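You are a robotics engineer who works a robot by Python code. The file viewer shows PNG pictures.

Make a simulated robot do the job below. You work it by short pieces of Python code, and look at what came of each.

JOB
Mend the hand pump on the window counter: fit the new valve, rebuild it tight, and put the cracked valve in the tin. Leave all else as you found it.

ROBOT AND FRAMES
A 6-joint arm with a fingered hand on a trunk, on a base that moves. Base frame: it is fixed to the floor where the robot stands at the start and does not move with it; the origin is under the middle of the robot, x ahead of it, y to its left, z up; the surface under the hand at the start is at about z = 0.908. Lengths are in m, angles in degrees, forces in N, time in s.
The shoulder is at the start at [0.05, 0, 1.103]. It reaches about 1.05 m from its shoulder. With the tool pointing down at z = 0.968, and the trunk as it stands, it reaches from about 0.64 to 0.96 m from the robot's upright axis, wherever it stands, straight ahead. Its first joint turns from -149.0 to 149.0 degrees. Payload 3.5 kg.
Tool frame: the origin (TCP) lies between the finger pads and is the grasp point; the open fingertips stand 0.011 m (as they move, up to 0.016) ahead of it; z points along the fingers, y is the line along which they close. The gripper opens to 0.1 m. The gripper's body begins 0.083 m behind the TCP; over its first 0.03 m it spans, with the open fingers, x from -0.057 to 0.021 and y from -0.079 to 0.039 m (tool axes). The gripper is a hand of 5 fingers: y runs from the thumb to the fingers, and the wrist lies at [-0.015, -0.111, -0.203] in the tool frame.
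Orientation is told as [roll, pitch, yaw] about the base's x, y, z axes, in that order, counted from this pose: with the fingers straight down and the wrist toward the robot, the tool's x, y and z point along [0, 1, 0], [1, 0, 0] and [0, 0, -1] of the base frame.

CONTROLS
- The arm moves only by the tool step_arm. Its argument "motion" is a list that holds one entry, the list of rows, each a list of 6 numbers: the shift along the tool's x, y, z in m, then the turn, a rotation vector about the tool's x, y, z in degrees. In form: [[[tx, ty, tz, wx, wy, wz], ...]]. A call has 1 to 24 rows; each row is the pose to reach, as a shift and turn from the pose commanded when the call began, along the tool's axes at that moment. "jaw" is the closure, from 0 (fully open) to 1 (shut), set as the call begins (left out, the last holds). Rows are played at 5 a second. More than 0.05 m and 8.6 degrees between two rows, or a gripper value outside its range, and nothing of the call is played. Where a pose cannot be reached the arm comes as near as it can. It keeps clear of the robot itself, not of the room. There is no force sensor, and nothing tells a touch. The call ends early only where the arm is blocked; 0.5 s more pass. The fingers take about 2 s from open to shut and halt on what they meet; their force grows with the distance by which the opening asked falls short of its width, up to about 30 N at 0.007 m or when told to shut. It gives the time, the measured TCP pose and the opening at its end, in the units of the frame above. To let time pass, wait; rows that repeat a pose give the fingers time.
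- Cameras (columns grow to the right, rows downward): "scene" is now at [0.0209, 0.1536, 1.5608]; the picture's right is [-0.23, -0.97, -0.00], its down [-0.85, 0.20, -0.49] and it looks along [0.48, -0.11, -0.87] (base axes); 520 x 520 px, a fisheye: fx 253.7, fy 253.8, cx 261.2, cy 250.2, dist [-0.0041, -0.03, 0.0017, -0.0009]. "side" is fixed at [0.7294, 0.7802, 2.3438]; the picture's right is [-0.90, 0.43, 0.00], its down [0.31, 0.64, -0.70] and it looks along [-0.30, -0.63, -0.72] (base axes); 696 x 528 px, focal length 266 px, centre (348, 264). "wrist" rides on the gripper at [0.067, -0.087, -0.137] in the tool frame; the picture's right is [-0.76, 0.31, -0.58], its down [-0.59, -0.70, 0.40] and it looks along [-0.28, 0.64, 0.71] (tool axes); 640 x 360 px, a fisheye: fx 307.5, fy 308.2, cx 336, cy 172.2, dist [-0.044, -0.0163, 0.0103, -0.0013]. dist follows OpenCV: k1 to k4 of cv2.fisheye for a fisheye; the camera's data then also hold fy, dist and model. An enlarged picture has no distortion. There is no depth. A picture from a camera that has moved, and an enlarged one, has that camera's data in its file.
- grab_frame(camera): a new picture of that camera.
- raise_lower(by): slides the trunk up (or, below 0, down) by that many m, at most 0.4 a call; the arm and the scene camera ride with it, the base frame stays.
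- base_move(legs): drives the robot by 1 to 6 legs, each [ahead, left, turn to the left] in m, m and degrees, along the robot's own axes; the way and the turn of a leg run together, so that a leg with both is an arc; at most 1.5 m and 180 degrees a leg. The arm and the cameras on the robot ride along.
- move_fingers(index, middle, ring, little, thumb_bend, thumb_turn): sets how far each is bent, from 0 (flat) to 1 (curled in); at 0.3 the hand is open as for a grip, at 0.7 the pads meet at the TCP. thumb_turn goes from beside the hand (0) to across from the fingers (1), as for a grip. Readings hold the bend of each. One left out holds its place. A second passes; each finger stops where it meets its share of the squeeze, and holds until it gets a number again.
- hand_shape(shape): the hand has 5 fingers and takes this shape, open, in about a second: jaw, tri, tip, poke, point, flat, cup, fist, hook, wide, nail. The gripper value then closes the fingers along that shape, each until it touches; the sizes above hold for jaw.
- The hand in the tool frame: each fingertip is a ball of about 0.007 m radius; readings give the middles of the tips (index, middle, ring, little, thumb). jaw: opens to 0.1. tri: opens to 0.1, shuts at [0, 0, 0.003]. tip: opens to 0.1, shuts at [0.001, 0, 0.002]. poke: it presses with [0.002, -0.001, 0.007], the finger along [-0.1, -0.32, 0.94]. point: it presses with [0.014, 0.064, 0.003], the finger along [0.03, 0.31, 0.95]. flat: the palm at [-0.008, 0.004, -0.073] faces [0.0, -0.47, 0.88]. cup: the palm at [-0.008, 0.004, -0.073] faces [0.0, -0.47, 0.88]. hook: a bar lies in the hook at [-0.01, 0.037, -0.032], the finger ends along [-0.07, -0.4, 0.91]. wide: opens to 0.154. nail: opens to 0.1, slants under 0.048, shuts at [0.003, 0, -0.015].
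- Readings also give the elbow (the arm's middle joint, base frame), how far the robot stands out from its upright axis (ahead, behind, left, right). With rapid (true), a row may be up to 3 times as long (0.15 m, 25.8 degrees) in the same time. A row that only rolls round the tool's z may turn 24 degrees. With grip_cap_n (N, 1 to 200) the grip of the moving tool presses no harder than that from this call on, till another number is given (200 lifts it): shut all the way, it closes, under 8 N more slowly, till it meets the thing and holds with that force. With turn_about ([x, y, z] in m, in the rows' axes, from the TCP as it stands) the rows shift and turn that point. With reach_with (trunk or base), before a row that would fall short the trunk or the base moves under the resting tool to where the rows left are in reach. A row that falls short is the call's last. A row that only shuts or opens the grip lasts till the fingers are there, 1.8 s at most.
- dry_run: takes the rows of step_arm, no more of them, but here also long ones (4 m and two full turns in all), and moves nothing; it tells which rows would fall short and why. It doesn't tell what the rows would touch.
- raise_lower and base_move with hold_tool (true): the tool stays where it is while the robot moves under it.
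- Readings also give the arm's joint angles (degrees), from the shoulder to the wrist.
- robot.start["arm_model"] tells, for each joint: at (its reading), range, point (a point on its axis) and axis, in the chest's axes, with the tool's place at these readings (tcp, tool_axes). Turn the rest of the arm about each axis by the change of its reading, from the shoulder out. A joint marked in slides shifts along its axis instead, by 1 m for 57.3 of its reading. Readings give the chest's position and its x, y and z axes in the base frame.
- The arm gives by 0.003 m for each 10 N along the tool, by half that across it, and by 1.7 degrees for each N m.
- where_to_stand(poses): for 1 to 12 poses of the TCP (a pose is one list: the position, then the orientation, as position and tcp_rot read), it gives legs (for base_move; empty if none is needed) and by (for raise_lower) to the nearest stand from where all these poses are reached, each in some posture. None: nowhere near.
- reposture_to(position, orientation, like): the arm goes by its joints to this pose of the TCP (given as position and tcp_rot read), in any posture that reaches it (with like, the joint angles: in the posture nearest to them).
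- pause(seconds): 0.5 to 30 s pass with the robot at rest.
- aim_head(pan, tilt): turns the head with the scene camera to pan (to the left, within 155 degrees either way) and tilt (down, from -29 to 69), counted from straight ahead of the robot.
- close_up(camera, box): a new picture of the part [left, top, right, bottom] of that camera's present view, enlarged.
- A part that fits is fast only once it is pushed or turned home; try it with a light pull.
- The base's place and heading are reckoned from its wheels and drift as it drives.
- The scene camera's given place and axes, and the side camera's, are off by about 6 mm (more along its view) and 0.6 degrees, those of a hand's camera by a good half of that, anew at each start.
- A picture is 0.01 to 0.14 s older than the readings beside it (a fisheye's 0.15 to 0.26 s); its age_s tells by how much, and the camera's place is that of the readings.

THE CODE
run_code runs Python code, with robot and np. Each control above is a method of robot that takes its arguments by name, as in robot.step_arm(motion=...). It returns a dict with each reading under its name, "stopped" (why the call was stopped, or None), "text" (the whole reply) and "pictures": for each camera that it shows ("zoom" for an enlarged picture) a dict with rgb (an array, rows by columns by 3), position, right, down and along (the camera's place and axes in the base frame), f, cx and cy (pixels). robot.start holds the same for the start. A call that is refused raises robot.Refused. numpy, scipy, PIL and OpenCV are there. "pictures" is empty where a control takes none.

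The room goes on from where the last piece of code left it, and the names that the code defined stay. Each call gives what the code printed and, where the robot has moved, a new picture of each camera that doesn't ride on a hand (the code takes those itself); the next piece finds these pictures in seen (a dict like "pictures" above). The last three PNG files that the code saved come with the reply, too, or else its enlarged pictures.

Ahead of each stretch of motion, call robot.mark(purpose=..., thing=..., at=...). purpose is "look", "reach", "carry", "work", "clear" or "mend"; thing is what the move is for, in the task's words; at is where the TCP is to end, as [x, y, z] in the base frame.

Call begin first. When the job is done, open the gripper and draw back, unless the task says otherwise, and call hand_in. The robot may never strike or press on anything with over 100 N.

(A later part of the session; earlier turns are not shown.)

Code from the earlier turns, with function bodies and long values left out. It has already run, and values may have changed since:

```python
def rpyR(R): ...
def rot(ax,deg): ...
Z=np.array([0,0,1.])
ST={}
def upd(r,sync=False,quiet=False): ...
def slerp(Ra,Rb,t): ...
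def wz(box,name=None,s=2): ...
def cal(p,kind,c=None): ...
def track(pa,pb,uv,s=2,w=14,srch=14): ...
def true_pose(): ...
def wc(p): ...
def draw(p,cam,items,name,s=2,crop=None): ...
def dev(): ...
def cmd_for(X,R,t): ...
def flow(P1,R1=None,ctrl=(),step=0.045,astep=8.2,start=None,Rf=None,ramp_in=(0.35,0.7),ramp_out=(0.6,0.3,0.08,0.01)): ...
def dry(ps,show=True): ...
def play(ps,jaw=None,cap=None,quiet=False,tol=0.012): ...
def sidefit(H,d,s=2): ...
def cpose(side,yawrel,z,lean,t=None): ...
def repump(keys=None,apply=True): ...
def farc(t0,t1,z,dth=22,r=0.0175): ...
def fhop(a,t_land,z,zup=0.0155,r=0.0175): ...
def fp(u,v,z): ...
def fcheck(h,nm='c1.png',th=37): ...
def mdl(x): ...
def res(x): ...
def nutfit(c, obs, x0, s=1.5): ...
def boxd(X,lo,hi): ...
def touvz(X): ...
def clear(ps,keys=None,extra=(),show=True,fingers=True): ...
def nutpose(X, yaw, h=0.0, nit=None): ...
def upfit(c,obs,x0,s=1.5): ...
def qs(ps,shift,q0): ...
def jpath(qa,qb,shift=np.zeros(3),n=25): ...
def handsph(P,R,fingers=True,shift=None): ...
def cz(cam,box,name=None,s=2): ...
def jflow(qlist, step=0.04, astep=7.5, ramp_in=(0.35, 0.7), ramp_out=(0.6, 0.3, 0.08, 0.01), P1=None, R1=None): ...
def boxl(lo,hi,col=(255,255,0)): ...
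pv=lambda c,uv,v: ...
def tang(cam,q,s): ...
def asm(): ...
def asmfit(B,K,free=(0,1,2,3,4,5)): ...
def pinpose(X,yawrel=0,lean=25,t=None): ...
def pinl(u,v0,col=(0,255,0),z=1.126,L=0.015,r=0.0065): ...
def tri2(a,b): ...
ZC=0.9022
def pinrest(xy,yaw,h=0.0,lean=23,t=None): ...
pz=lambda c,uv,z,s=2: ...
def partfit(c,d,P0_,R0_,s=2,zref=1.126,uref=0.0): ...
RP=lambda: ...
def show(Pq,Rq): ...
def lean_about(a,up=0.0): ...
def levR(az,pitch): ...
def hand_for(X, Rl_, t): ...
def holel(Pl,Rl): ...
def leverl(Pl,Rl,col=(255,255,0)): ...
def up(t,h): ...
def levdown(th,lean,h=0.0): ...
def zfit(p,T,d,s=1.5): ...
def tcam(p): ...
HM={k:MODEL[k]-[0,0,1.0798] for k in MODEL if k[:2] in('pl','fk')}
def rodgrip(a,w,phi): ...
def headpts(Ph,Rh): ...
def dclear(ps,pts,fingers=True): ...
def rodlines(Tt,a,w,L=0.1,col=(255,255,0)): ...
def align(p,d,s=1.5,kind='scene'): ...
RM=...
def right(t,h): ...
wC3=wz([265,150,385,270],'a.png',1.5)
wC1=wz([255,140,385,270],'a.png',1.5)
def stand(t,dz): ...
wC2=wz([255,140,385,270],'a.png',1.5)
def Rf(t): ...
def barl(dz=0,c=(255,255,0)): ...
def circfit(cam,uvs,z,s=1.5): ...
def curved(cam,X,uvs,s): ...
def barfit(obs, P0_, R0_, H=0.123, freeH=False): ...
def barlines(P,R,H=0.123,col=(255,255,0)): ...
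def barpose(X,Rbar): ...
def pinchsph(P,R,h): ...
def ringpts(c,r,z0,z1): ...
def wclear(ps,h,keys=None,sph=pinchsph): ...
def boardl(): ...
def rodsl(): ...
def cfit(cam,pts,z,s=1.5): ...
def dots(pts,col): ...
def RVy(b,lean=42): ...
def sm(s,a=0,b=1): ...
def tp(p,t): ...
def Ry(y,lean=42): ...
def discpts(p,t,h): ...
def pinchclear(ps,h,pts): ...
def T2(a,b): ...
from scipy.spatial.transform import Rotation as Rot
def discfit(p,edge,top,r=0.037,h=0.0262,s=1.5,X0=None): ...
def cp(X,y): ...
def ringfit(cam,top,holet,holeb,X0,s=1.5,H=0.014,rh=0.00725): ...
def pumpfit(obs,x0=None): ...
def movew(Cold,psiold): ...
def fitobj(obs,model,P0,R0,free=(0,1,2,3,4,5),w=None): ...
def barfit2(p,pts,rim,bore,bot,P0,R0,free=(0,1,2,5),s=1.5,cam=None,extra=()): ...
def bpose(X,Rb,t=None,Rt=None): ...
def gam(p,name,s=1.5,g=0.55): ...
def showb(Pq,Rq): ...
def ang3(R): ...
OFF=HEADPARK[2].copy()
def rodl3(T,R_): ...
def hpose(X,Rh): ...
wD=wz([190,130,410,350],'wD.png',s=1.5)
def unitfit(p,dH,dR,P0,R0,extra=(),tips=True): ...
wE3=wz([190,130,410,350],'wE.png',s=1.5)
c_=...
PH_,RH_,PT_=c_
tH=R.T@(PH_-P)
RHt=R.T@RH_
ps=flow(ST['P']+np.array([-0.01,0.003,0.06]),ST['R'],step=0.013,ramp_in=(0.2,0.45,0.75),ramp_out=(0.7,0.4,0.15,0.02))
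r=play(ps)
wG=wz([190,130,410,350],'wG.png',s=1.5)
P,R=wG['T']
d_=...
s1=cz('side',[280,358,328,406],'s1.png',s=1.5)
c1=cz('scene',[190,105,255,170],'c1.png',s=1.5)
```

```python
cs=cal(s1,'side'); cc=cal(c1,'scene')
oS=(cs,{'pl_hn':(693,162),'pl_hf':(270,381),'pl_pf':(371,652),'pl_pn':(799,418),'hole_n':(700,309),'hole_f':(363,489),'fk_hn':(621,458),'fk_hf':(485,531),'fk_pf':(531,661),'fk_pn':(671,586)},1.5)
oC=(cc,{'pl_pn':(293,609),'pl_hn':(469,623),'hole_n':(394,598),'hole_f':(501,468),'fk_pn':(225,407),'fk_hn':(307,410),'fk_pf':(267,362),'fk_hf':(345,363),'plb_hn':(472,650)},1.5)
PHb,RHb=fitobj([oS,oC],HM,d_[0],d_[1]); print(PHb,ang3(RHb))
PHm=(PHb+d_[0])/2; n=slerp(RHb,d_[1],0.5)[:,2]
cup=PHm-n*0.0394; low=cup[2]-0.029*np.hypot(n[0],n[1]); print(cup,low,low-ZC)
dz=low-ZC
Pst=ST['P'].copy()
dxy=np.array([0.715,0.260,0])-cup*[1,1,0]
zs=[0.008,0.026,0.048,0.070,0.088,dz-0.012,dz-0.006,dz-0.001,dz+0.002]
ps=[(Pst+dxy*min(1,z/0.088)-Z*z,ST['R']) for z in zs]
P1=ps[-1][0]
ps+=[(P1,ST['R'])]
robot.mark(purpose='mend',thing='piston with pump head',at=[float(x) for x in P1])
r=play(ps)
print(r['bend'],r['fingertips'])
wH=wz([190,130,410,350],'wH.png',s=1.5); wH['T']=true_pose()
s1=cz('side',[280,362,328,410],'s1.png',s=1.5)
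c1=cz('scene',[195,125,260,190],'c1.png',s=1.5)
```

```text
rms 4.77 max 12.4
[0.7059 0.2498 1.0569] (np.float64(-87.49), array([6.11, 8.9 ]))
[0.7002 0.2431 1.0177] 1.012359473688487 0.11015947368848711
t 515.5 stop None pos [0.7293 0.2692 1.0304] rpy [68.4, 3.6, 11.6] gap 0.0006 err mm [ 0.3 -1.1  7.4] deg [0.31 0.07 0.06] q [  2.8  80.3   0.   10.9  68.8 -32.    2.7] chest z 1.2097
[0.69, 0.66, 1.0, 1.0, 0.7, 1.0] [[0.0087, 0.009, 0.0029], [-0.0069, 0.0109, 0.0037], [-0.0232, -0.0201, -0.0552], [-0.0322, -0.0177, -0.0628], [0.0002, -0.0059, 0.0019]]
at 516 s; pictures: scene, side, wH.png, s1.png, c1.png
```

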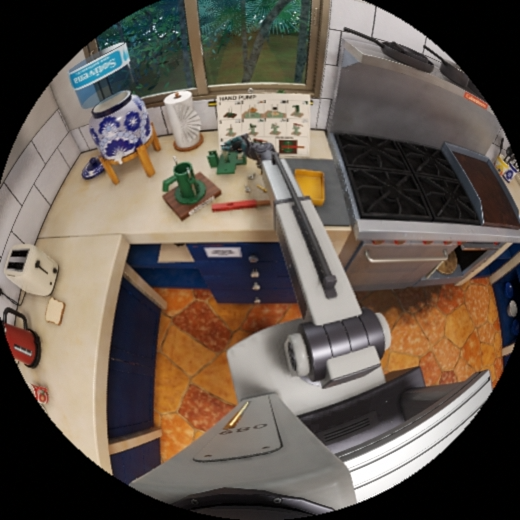

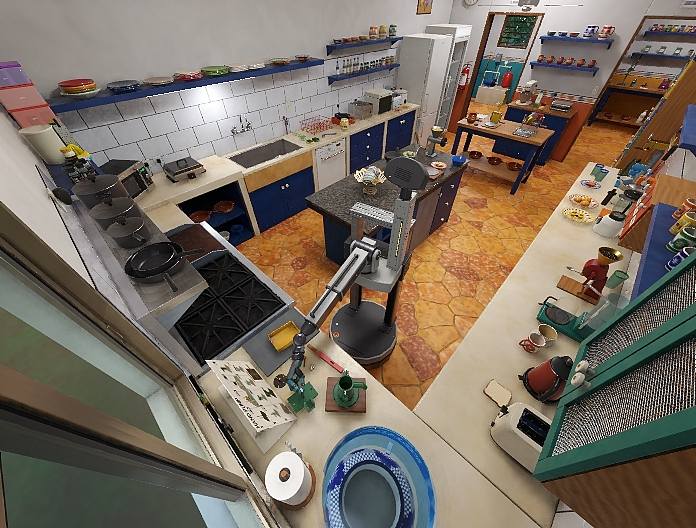

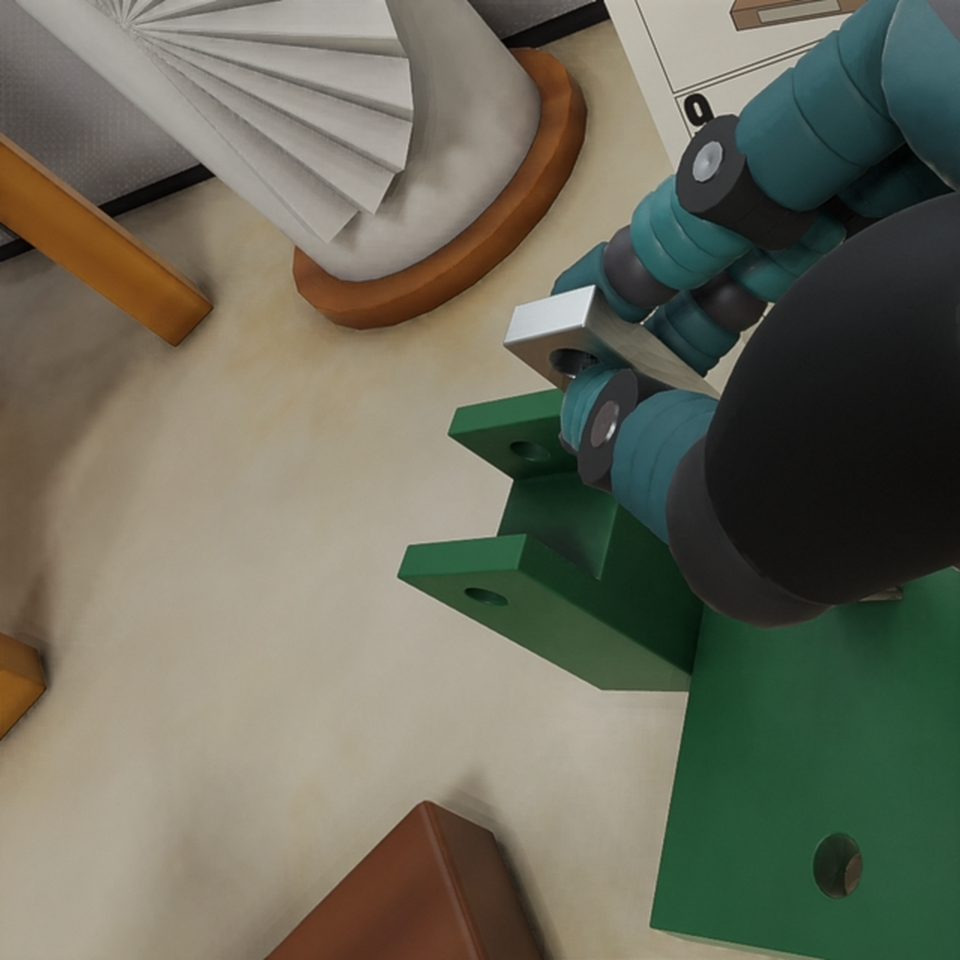

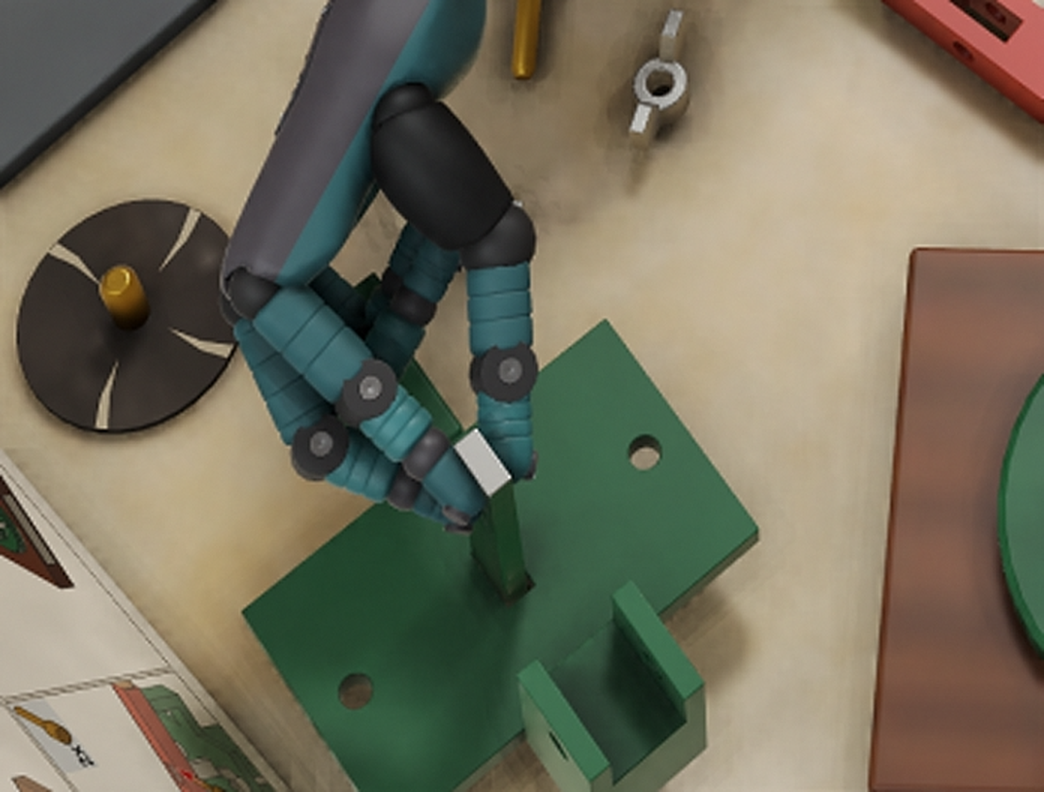

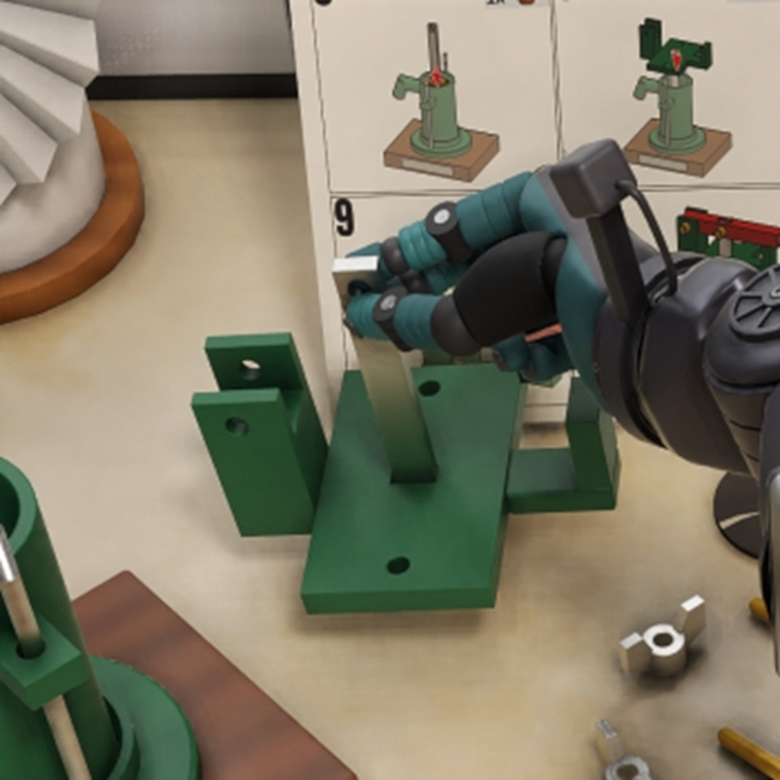

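```python
cs=cal(s1,'side'); cc=cal(c1,'scene')
oS=(cs,{'pl_hn':(605,318),'pl_hf':(242,610),'pl_pn':(759,530),'hole_n':(645,452),'hole_f':(356,691),'fk_hn':(632,581),'fk_hf':(518,675),'fk_pf':(591,780),'fk_pn':(705,687)},1.5)
oC=(cc,{'pl_pn':(302,592),'pl_hn':(494,589),'hole_n':(398,565),'hole_f':(429,388),'fk_pn':(191,405),'fk_hn':(280,400),'fk_pf':(207,337),'fk_hf':(290,333),'plb_hn':(495,608),'pl_pf':(344,370)},1.5)
PHb,RHb=fitobj([oS,oC],HM,np.array([0.728,0.265,0.945]),rot(Z,-76)); print(PHb,ang3(RHb),PHb-RHb[:,2]*0.0394)
e_=unitfit(wH,{'fk_pn':(397,577),'fk_pni':(408,546),'fk_hn':(519,569),'fk_hni':(527,534),'fk_pfi':(447,435),'fk_pf':(456,408),'pl_pn':(650,926),'hole_n':(838,866)},{'pn':(503,344),'hn':(586,324),'hf':(595,285),'pf':(515,305)},PHb,RHb)
n=slerp(RHb,e_[1],0.5)[:,2]; cup=(PHb+e_[0])/2-n*0.0394
Pm=ST['Pm']+OFF
dirn=np.array([n[0],n[1],0]); dirn/=np.linalg.norm(dirn)
edge=np.array([cup[0],cup[1],ZC])+dirn*0.027
ax=np.cross(n,Z); Rf_=Rot.from_rotvec(ax/np.linalg.norm(ax)*np.arcsin(np.linalg.norm(ax))*0.9).as_matrix()
Pn=edge+Rf_@(Pm-edge); print(Pn-Pm)
```

```text
rms 4.67 max 15.5
[0.7358 0.2659 0.9453] (np.float64(-74.23), array([-3.94,  5.72])) [0.7385 0.262  0.9062]
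rms 0.75 max 1.5
rms 0.7 max 1.2
head [0.7329 0.2696 0.9366] (np.float64(-74.45), array([-3.25,  4.13])) cup bottom [0.7352 0.2668 0.8974] rod top [0.7284 0.2783 1.0396] [-0.0008  0.0016  0.1034]
  tip 0 [ -1.9   8.  -12. ]
  tip 1 [  2.1   8.1 -27.2]
  tip 4 [  0.6  -7.8 -18.3]
[ 0.0071 -0.0097 -0.0021]
at 516 s; pictures: none, as the robot has not moved
```

```python
P1=Pn-OFF+Z*0.001
ps=flow(P1,ST['R'],step=0.005)
r=play(ps)
r=play([(ST['P'],ST['R'])],jaw=0.55)
print(r['bend'],r['fingertips'])
wF=wz([190,130,410,350],'wF.png',s=1.5); wF['T']=true_pose()
s1=cz('side',[280,366,328,414],'s1.png',s=1.5)
c1=cz('scene',[195,125,260,190],'c1.png',s=1.5)
```

```text
t 517.2 stop None pos [0.7358 0.2616 1.0283] rpy [68.3, 4.0, 11.8] gap 0.0 err mm [-0.6  2.1 -1. ] deg [0.13 0.45 0.26] q [  3.7  80.4   0.   10.9  68.4 -33.2   2.8] chest z 1.2096
t 519.9 stop None pos [0.7364 0.2625 1.0276] rpy [68.2, 4.0, 11.7] gap 0.046 err mm [-0.   3.  -1.7] deg [0.03 0.43 0.17] q [  3.7  80.3   0.   11.   68.6 -33.1   2.6] chest z 1.2097
[0.52, 0.52, 0.94, 0.96, 0.51, 1.0] [[0.0093, 0.03, 0.0037], [-0.0095, 0.03, 0.0041], [-0.0234, -0.0173, -0.0415], [-0.0326, -0.0162, -0.0493], [-0.0006, -0.031, 0.0035]]
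at 520 s; pictures: scene, side, wF.png, s1.png, c1.png
```

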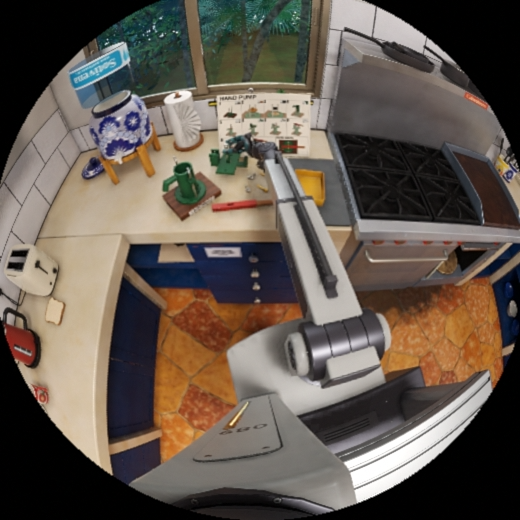

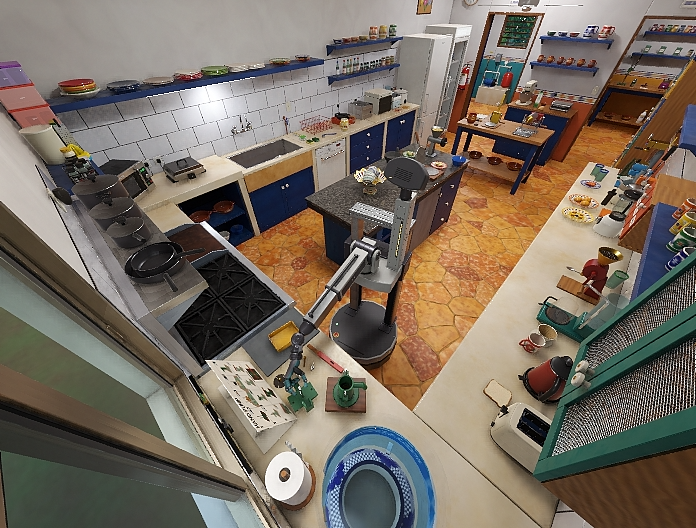

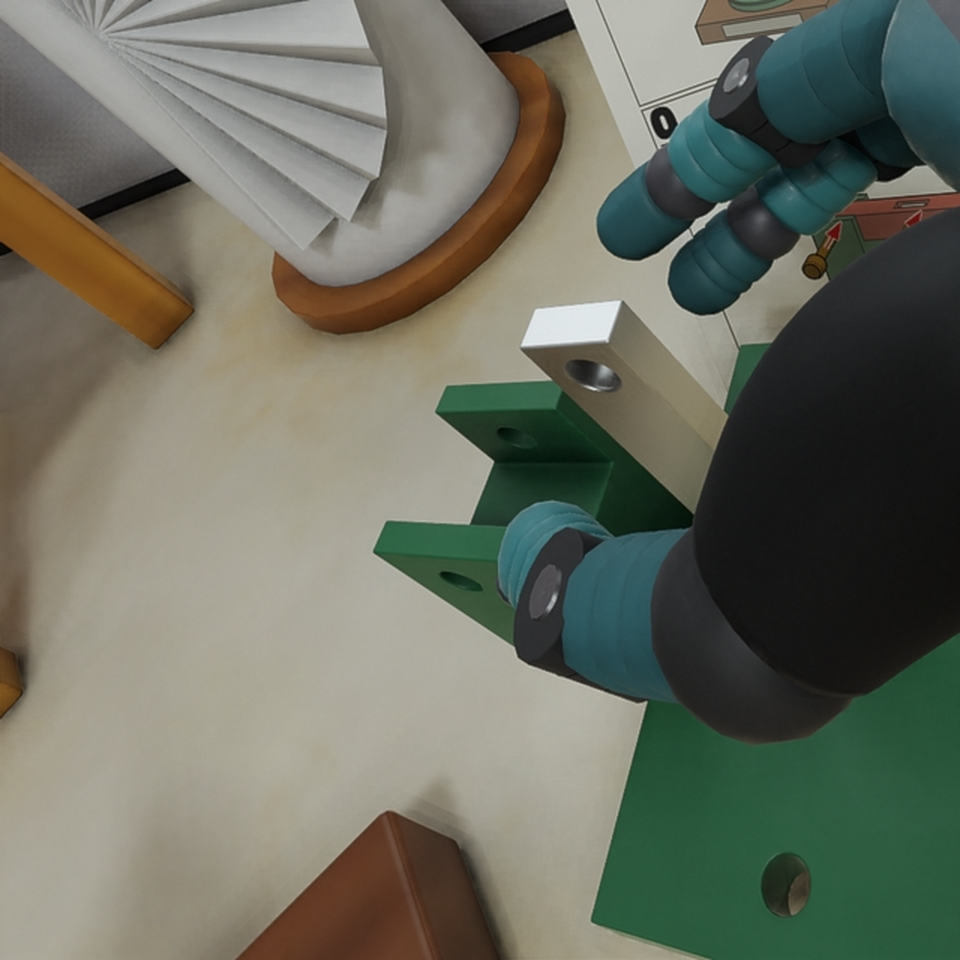

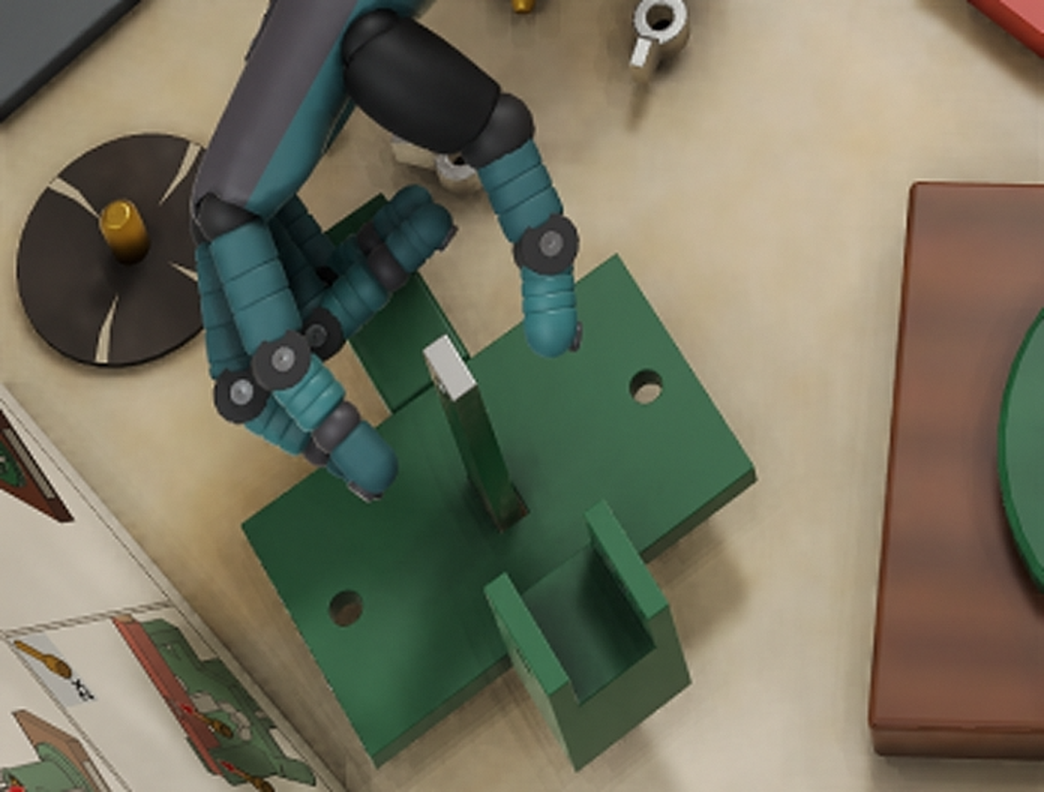

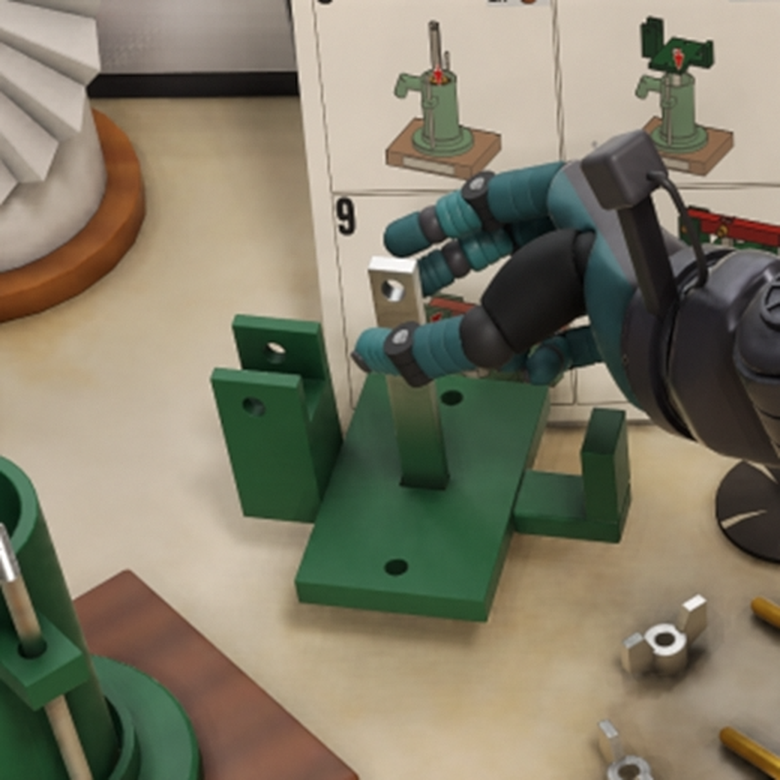

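```python
for k,v in list(globals().items()):
    if isinstance(v,dict) and 'tips' in v and 'tool' in v:
        P,R=v['tool'] if len(v['tool'])==2 else (None,None)
        t=np.array(v['tips'])
        if abs(t[0][1])<0.016 and abs(t[1][1])<0.016 and t[1][2]>-0.005:
            print(k,np.round(P,3),np.round(rpyR(R),0),np.round(t[[0,1,4]]*1000,1).tolist(),np.round(t[2][2]*1000))
```

```text
w [0.529 0.337 1.179] [ 0.  0. 62.] [[5.5, -3.0, -0.4], [-8.4, 8.0, 7.2], [1.0, -4.6, 3.5]] -54.0
w1 [0.528 0.336 1.12 ] [-0.  0. 62.] [[12.2, 2.1, -0.3], [-9.6, 9.2, 4.2], [0.6, -5.9, 0.9]] -46.0
Wf [0.581 0.056 1.065] [-21.   4.  34.] [[8.3, 6.6, 2.3], [-10.6, 1.7, 2.2], [0.2, 2.6, 0.5]] -0.0
q [0.529 0.337 1.179] [ 0.  0. 62.] [[5.5, -3.0, -0.4], [-8.4, 8.0, 7.2], [1.0, -4.6, 3.5]] -54.0
L6 [0.581 0.056 1.065] [-21.   4.  34.] [[8.3, 6.6, 2.3], [-10.6, 1.7, 2.2], [0.2, 2.6, 0.5]] -0.0
wC [0.725 0.249 1.006] [65. -0.  8.] [[14.6, 7.9, 2.4], [-8.2, 9.6, 3.7], [1.4, -7.8, 1.3]] -55.0
wD [0.725 0.25  1.017] [65. -0.  9.] [[12.9, 6.5, 1.4], [-8.2, 9.6, 3.7], [-1.9, -8.2, 3.2]] -55.0
w9 [0.723 0.272 1.039] [60. -0. -3.] [[7.1, 1.7, 0.4], [-10.4, -8.2, -3.1], [-0.4, 7.7, -2.7]] -55.0
wC1 [0.529 0.34  1.192] [63.  0.  2.] [[7.4, 10.1, 2.6], [-9.8, 10.5, 3.6], [-2.3, -6.7, 1.6]] -55.0
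wC2 [0.715 0.256 1.02 ] [72.  0.  1.] [[7.4, 10.1, 2.6], [-9.8, 10.5, 3.6], [-0.8, -7.1, 1.6]] -55.0
wC3 [0.53  0.333 1.203] [70.  0.  3.] [[10.8, 9.2, 3.2], [-10.2, 9.7, 4.0], [-1.8, -7.6, 1.9]] -55.0
cw1 [0.529 0.34  1.192] [63.  0.  2.] [[7.4, 10.1, 2.6], [-9.8, 10.5, 3.6], [-2.3, -6.7, 1.6]] -55.0
wG [0.715 0.256 1.133] [68.  4. 12.] [[7.9, 9.6, 3.5], [-8.8, 7.5, 2.6], [4.7, -7.8, 2.9]] -55.0
wH [0.729 0.269 1.03 ] [68.  4. 12.] [[8.7, 9.0, 2.9], [-6.9, 10.9, 3.7], [0.2, -5.9, 1.9]] -55.0
wE3 [0.725 0.253 1.074] [68.  4. 12.] [[11.1, 8.0, 2.4], [-10.4, 9.3, 4.1], [-1.5, -8.3, 1.7]] -55.0
at 520 s; pictures: none, as the robot has not moved
```

```python
gam(wC1,'a.png',g=0.75); gam(wC3,'b.png',g=0.75); gam(wC2,'c.png',g=0.75)
print([ (k,v['tool'][0].round(4), v['f'], v['rgb'].shape) for k,v in (('wC1',wC1),('wC3',wC3),('wC2',wC2),('wD',wD))])
```

```text
[('wC1', array([0.5286, 0.3403, 1.1918]), 1423.4, (640, 640, 3)), ('wC3', array([0.5297, 0.333 , 1.203 ]), 1549.1, (640, 640, 3)), ('wC2', array([0.7151, 0.2563, 1.0201]), 1423.4, (640, 640, 3)), ('wD', array([0.7248, 0.2504, 1.0171]), 709.9, (640, 640, 3))]
at 520 s; pictures: a.png, b.png, c.png
```

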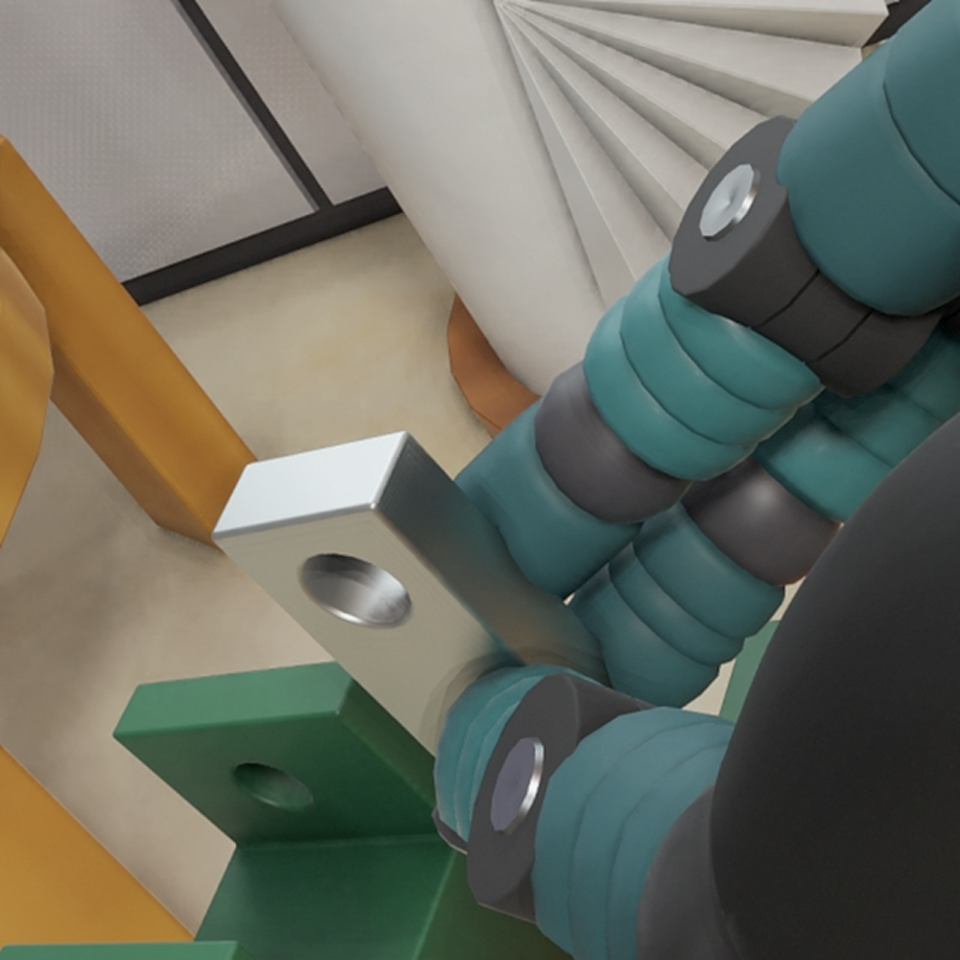

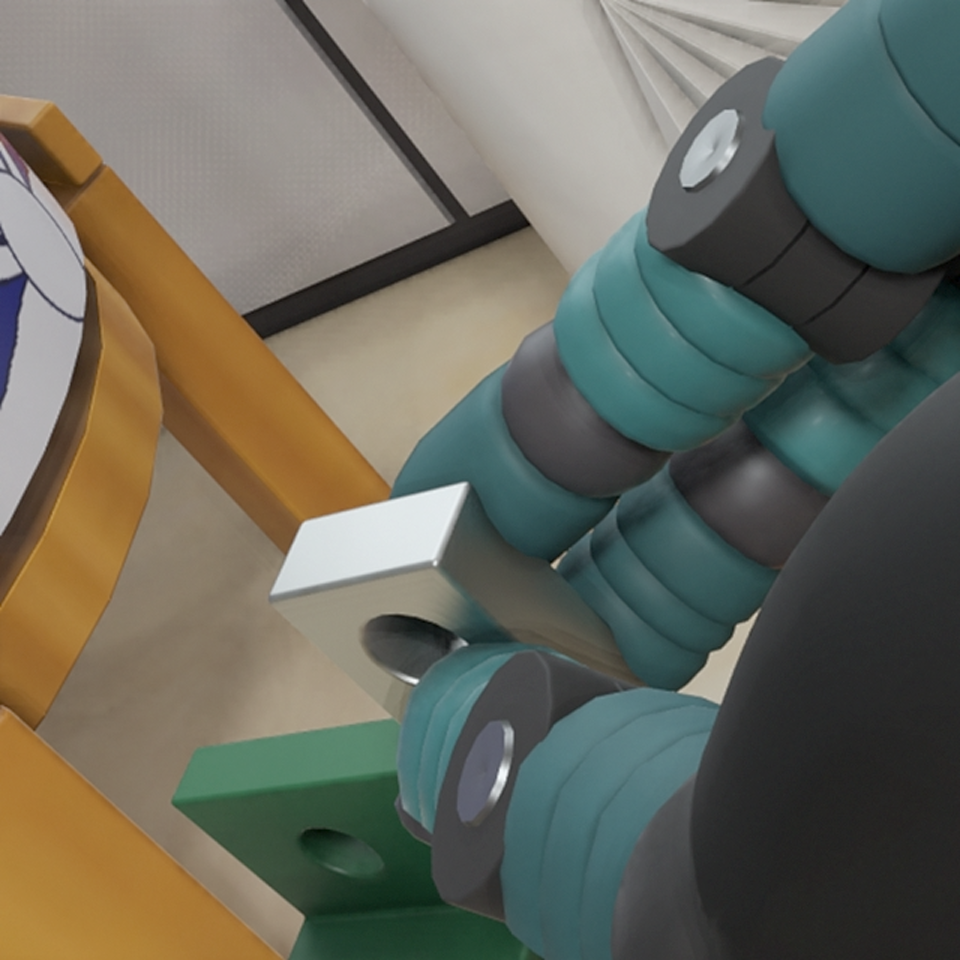

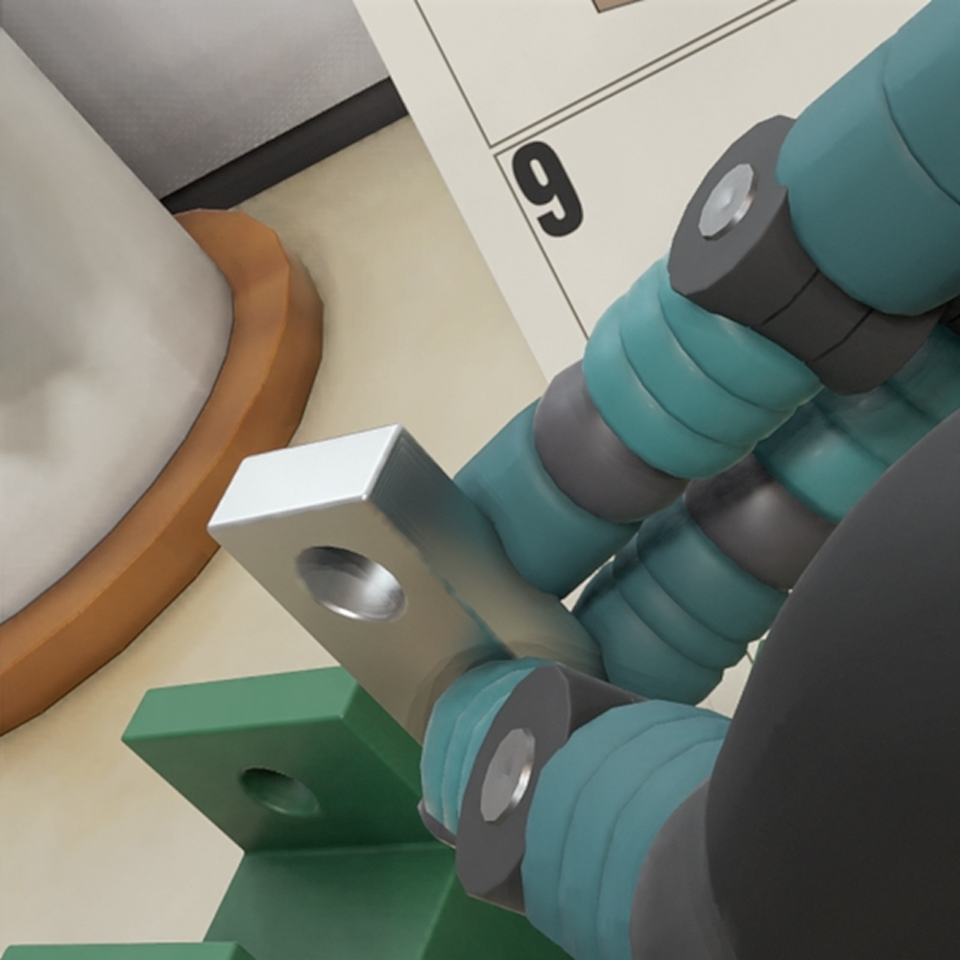

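```python
f_=unitfit(wF,{'fk_pn':(372,551),'fk_pni':(386,521),'fk_pfi':(435,412),'fk_pf':(445,386),'fk_hf':(553,381),'fk_hfi':(557,408),'pl_pn':(591,921),'hole_n':(786,885)},{'pn':(521,347),'hn':(611,340),'hf':(623,300),'pf':(537,308),'holen':(593,376)},np.array([0.736,0.266,0.9416]),rot(Z,-78))
PT_,RT_=fitobj([(wc(wF),{'pn':(521,347),'hn':(611,340),'hf':(623,300),'pf':(537,308),'holen':(593,376)},1.5)],RM,np.array([0.736,0.266,1.0457]),rot(Z,-78),free=(0,1,2,5)); print(PT_,ang3(RT_))
cs=cal(s1,'side')
PTs,RTs=fitobj([(cs,{'hn':(446,335),'hf':(423,349),'pf':(453,400),'pn':(477,385)},1.5)],RM,np.array([*PT_[:2],1.046]),rot(Z,-78),free=(0,1,5)); print(PTs,ang3(RTs))
PHs,RHs=fitobj([(cs,{'pl_hn':(616,253),'pl_hf':(241,525),'pl_pf':(372,757),'pl_pn':(755,468),'hole_n':(646,386),'hole_f':(346,608)},1.5)],HM,np.array([0.736,0.266,0.9416]),rot(Z,-78),free=(0,1,5)); print(PHs,ang3(RHs))
```

```text
rms 2.98 max 10.9
rms 1.14 max 2.8
head [0.7346 0.2629 0.9428] (np.float64(-78.53), array([-0.73, -0.34])) cup bottom [0.7351 0.2631 0.9034] rod top [0.7351 0.2623 1.0453] [0.0003 0.0018 0.1024]
  tip 0 [ -7.3  30.8 -12.6]
  tip 1 [ -0.5  29.5 -30.1]
  tip 4 [ -3.3 -30.7 -17.1]
rms 1.06 max 2.6
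[0.7351 0.2624 1.0452] (np.float64(-78.3), array([0., 0.]))
rms 0.75 max 1.4
[0.7359 0.2623 1.046 ] (np.float64(-78.75), array([0., 0.]))
rms 1.52 max 2.7
[0.7357 0.2626 0.9416] (np.float64(-78.13), array([0., 0.]))
at 520 s; pictures: none, as the robot has not moved
```

```python
TROD=np.array([0.7353,0.2624,1.0455]); azw=-78.4
wv=np.array([np.cos(np.radians(azw)),np.sin(np.radians(azw)),0])
Rg=rodgrip(Z,wv,63)
TRG=np.array([0,0.0018,0.0030])
Pg,Rgc=cmd_for(TROD-Z*0.0365,Rg,TRG)
robot.mark(purpose='mend',thing='piston with pump head',at=[float(x) for x in Pg])
r=play(flow(Pg,Rgc,step=0.008))
wB=wz([190,130,410,350],'wB.png',s=1.5); wB['T']=true_pose()
P,R=wB['T']
draw(wB,wc(wB),rodl3(TROD,rot(Z,azw))+[(np.array([P+R@np.array([x,y,0.003]) for x,y in[(0.009,0.0054),(0,-0.0018),(-0.009,0.0054),(0.009,0.0054)]]),(255,0,0))],'o2.png',s=1.5)
def tips3(r): return np.round(np.array(r['fingertips'])[[0,1,4]]*1000,1).tolist(), r['bend'], r['finger_gap'], r['fingertips'][2][2]
r=play([(ST['P'],ST['R'])],jaw=0.975,cap=200); print(tips3(r))
r=robot.pause(seconds=1.2); upd(r); print(tips3(r))
wC=wz([190,130,410,350],'wC.png',s=1.5); wC['T']=true_pose()
```

```text
t 521.6 stop None pos [0.733  0.2583 1.0104] rpy [62.8, 0.2, 11.9] gap 0.046 err mm [-1.9  2.2 -1.6] deg [-0.24  0.16  0.3 ] q [  3.3  79.7   0.   10.8  65.2 -31.2  -0.7] chest z 1.2097
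t 524.3 stop None pos [0.7356 0.259  1.0094] rpy [62.9, 0.1, 11.9] gap 0.0012 err mm [ 0.7  2.9 -2.6] deg [-0.12  0.08  0.3 ] q [  3.2  79.7   0.   10.8  65.4 -31.1  -0.9] chest z 1.2097
([[10.3, 8.8, 2.8], [-10.5, 9.1, 2.8], [0.3, -8.1, 1.8]], [0.68, 0.69, 0.98, 1.0, 0.69, 1.0], 0.0012, -0.0482)
t 525.5 stop None pos [0.7353 0.2588 1.0096] rpy [62.8, 0.3, 12.0] gap 0.0059 err mm [ 0.4  2.7 -2.4] deg [-0.26  0.25  0.4 ] q [  3.3  79.7   0.   10.8  65.2 -31.1  -0.7] chest z 1.2097
([[9.1, 10.3, 2.9], [-9.2, 9.5, 4.1], [0.3, -8.1, 1.8]], [0.68, 0.68, 1.0, 1.0, 0.68, 1.0], 0.0059, -0.055)
at 526 s; pictures: scene, side, wB.png, o2.png, wC.png
```

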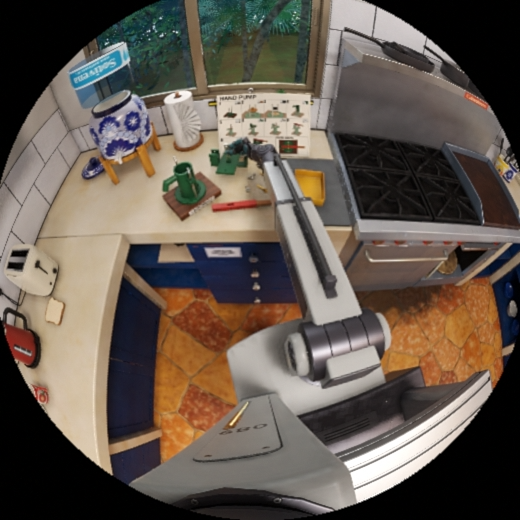

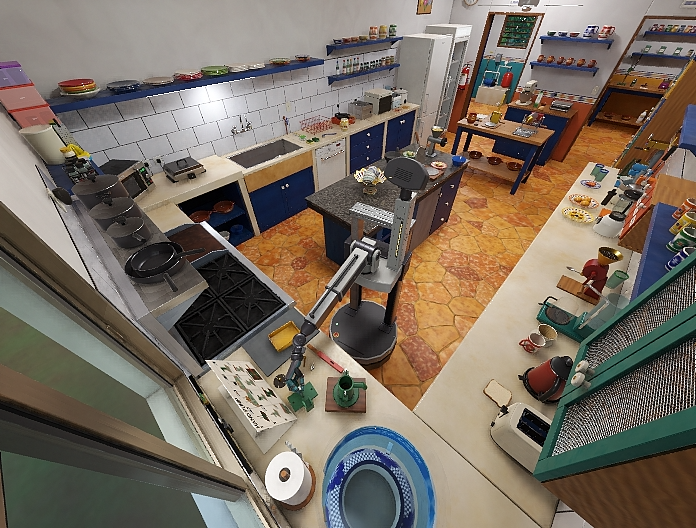

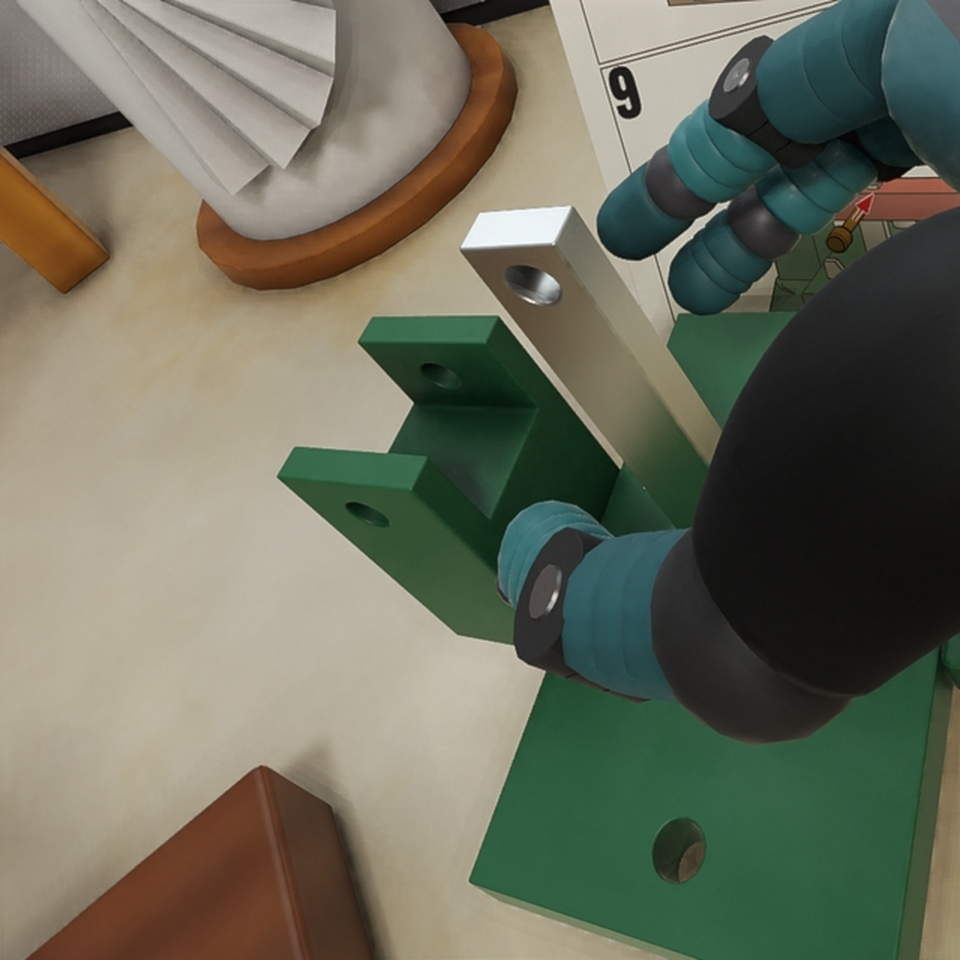

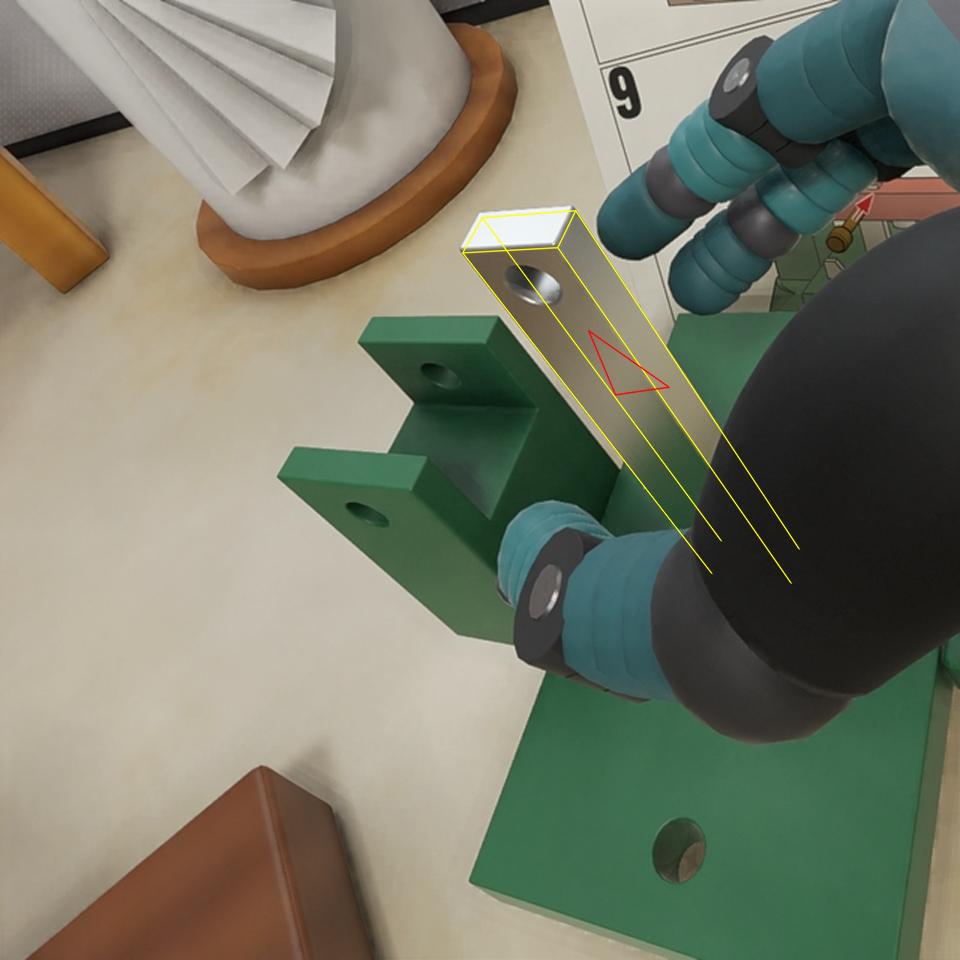

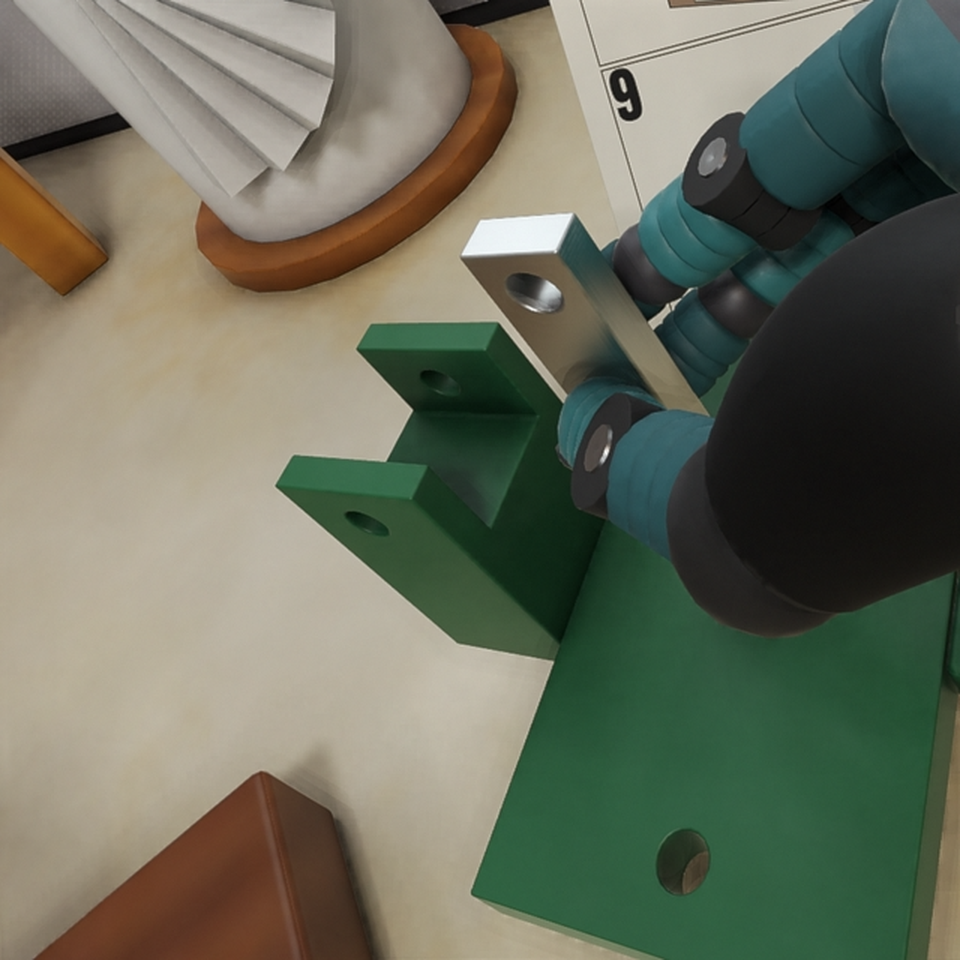

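```python
r=play(flow(ST['P']+Z*0.012,ST['R'],step=0.003)); print(tips3(r))
wD=wz([190,130,410,350],'wD.png',s=1.5); wD['T']=true_pose()
r=robot.pause(seconds=1.5); upd(r); print(tips3(r))
wE3=wz([190,130,410,350],'wE.png',s=1.5); wE3['T']=true_pose()
c1=cz('scene',[205,130,261,186],'c1.png',s=1.5)
```

```text
t 527.6 stop None pos [0.7356 0.2559 1.024 ] rpy [62.8, 0.3, 12.0] gap 0.0054 err mm [ 0.7 -0.2 -0. ] deg [-0.26  0.25  0.4 ] q [  3.5  80.9   0.   10.6  63.6 -31.8   1.1] chest z 1.2098
([[8.1, 8.9, 2.6], [-8.9, 10.6, 4.8], [1.0, -8.8, 2.7]], [0.68, 0.67, 1.0, 1.0, 0.68, 1.0], 0.0054, -0.0539)
t 529.1 stop None pos [0.7355 0.256  1.024 ] rpy [62.8, 0.2, 12.0] gap 0.004 err mm [ 0.6 -0.1 -0. ] deg [-0.24  0.15  0.4 ] q [  3.4  80.9   0.   10.6  63.6 -31.8   1.1] chest z 1.2097
([[8.4, 9.4, 3.7], [-8.8, 9.8, 4.0], [1.0, -8.8, 2.7]], [0.68, 0.68, 1.0, 1.0, 0.68, 1.0], 0.004, -0.055)
at 529 s; pictures: scene, side, wD.png, wE.png, c1.png
```

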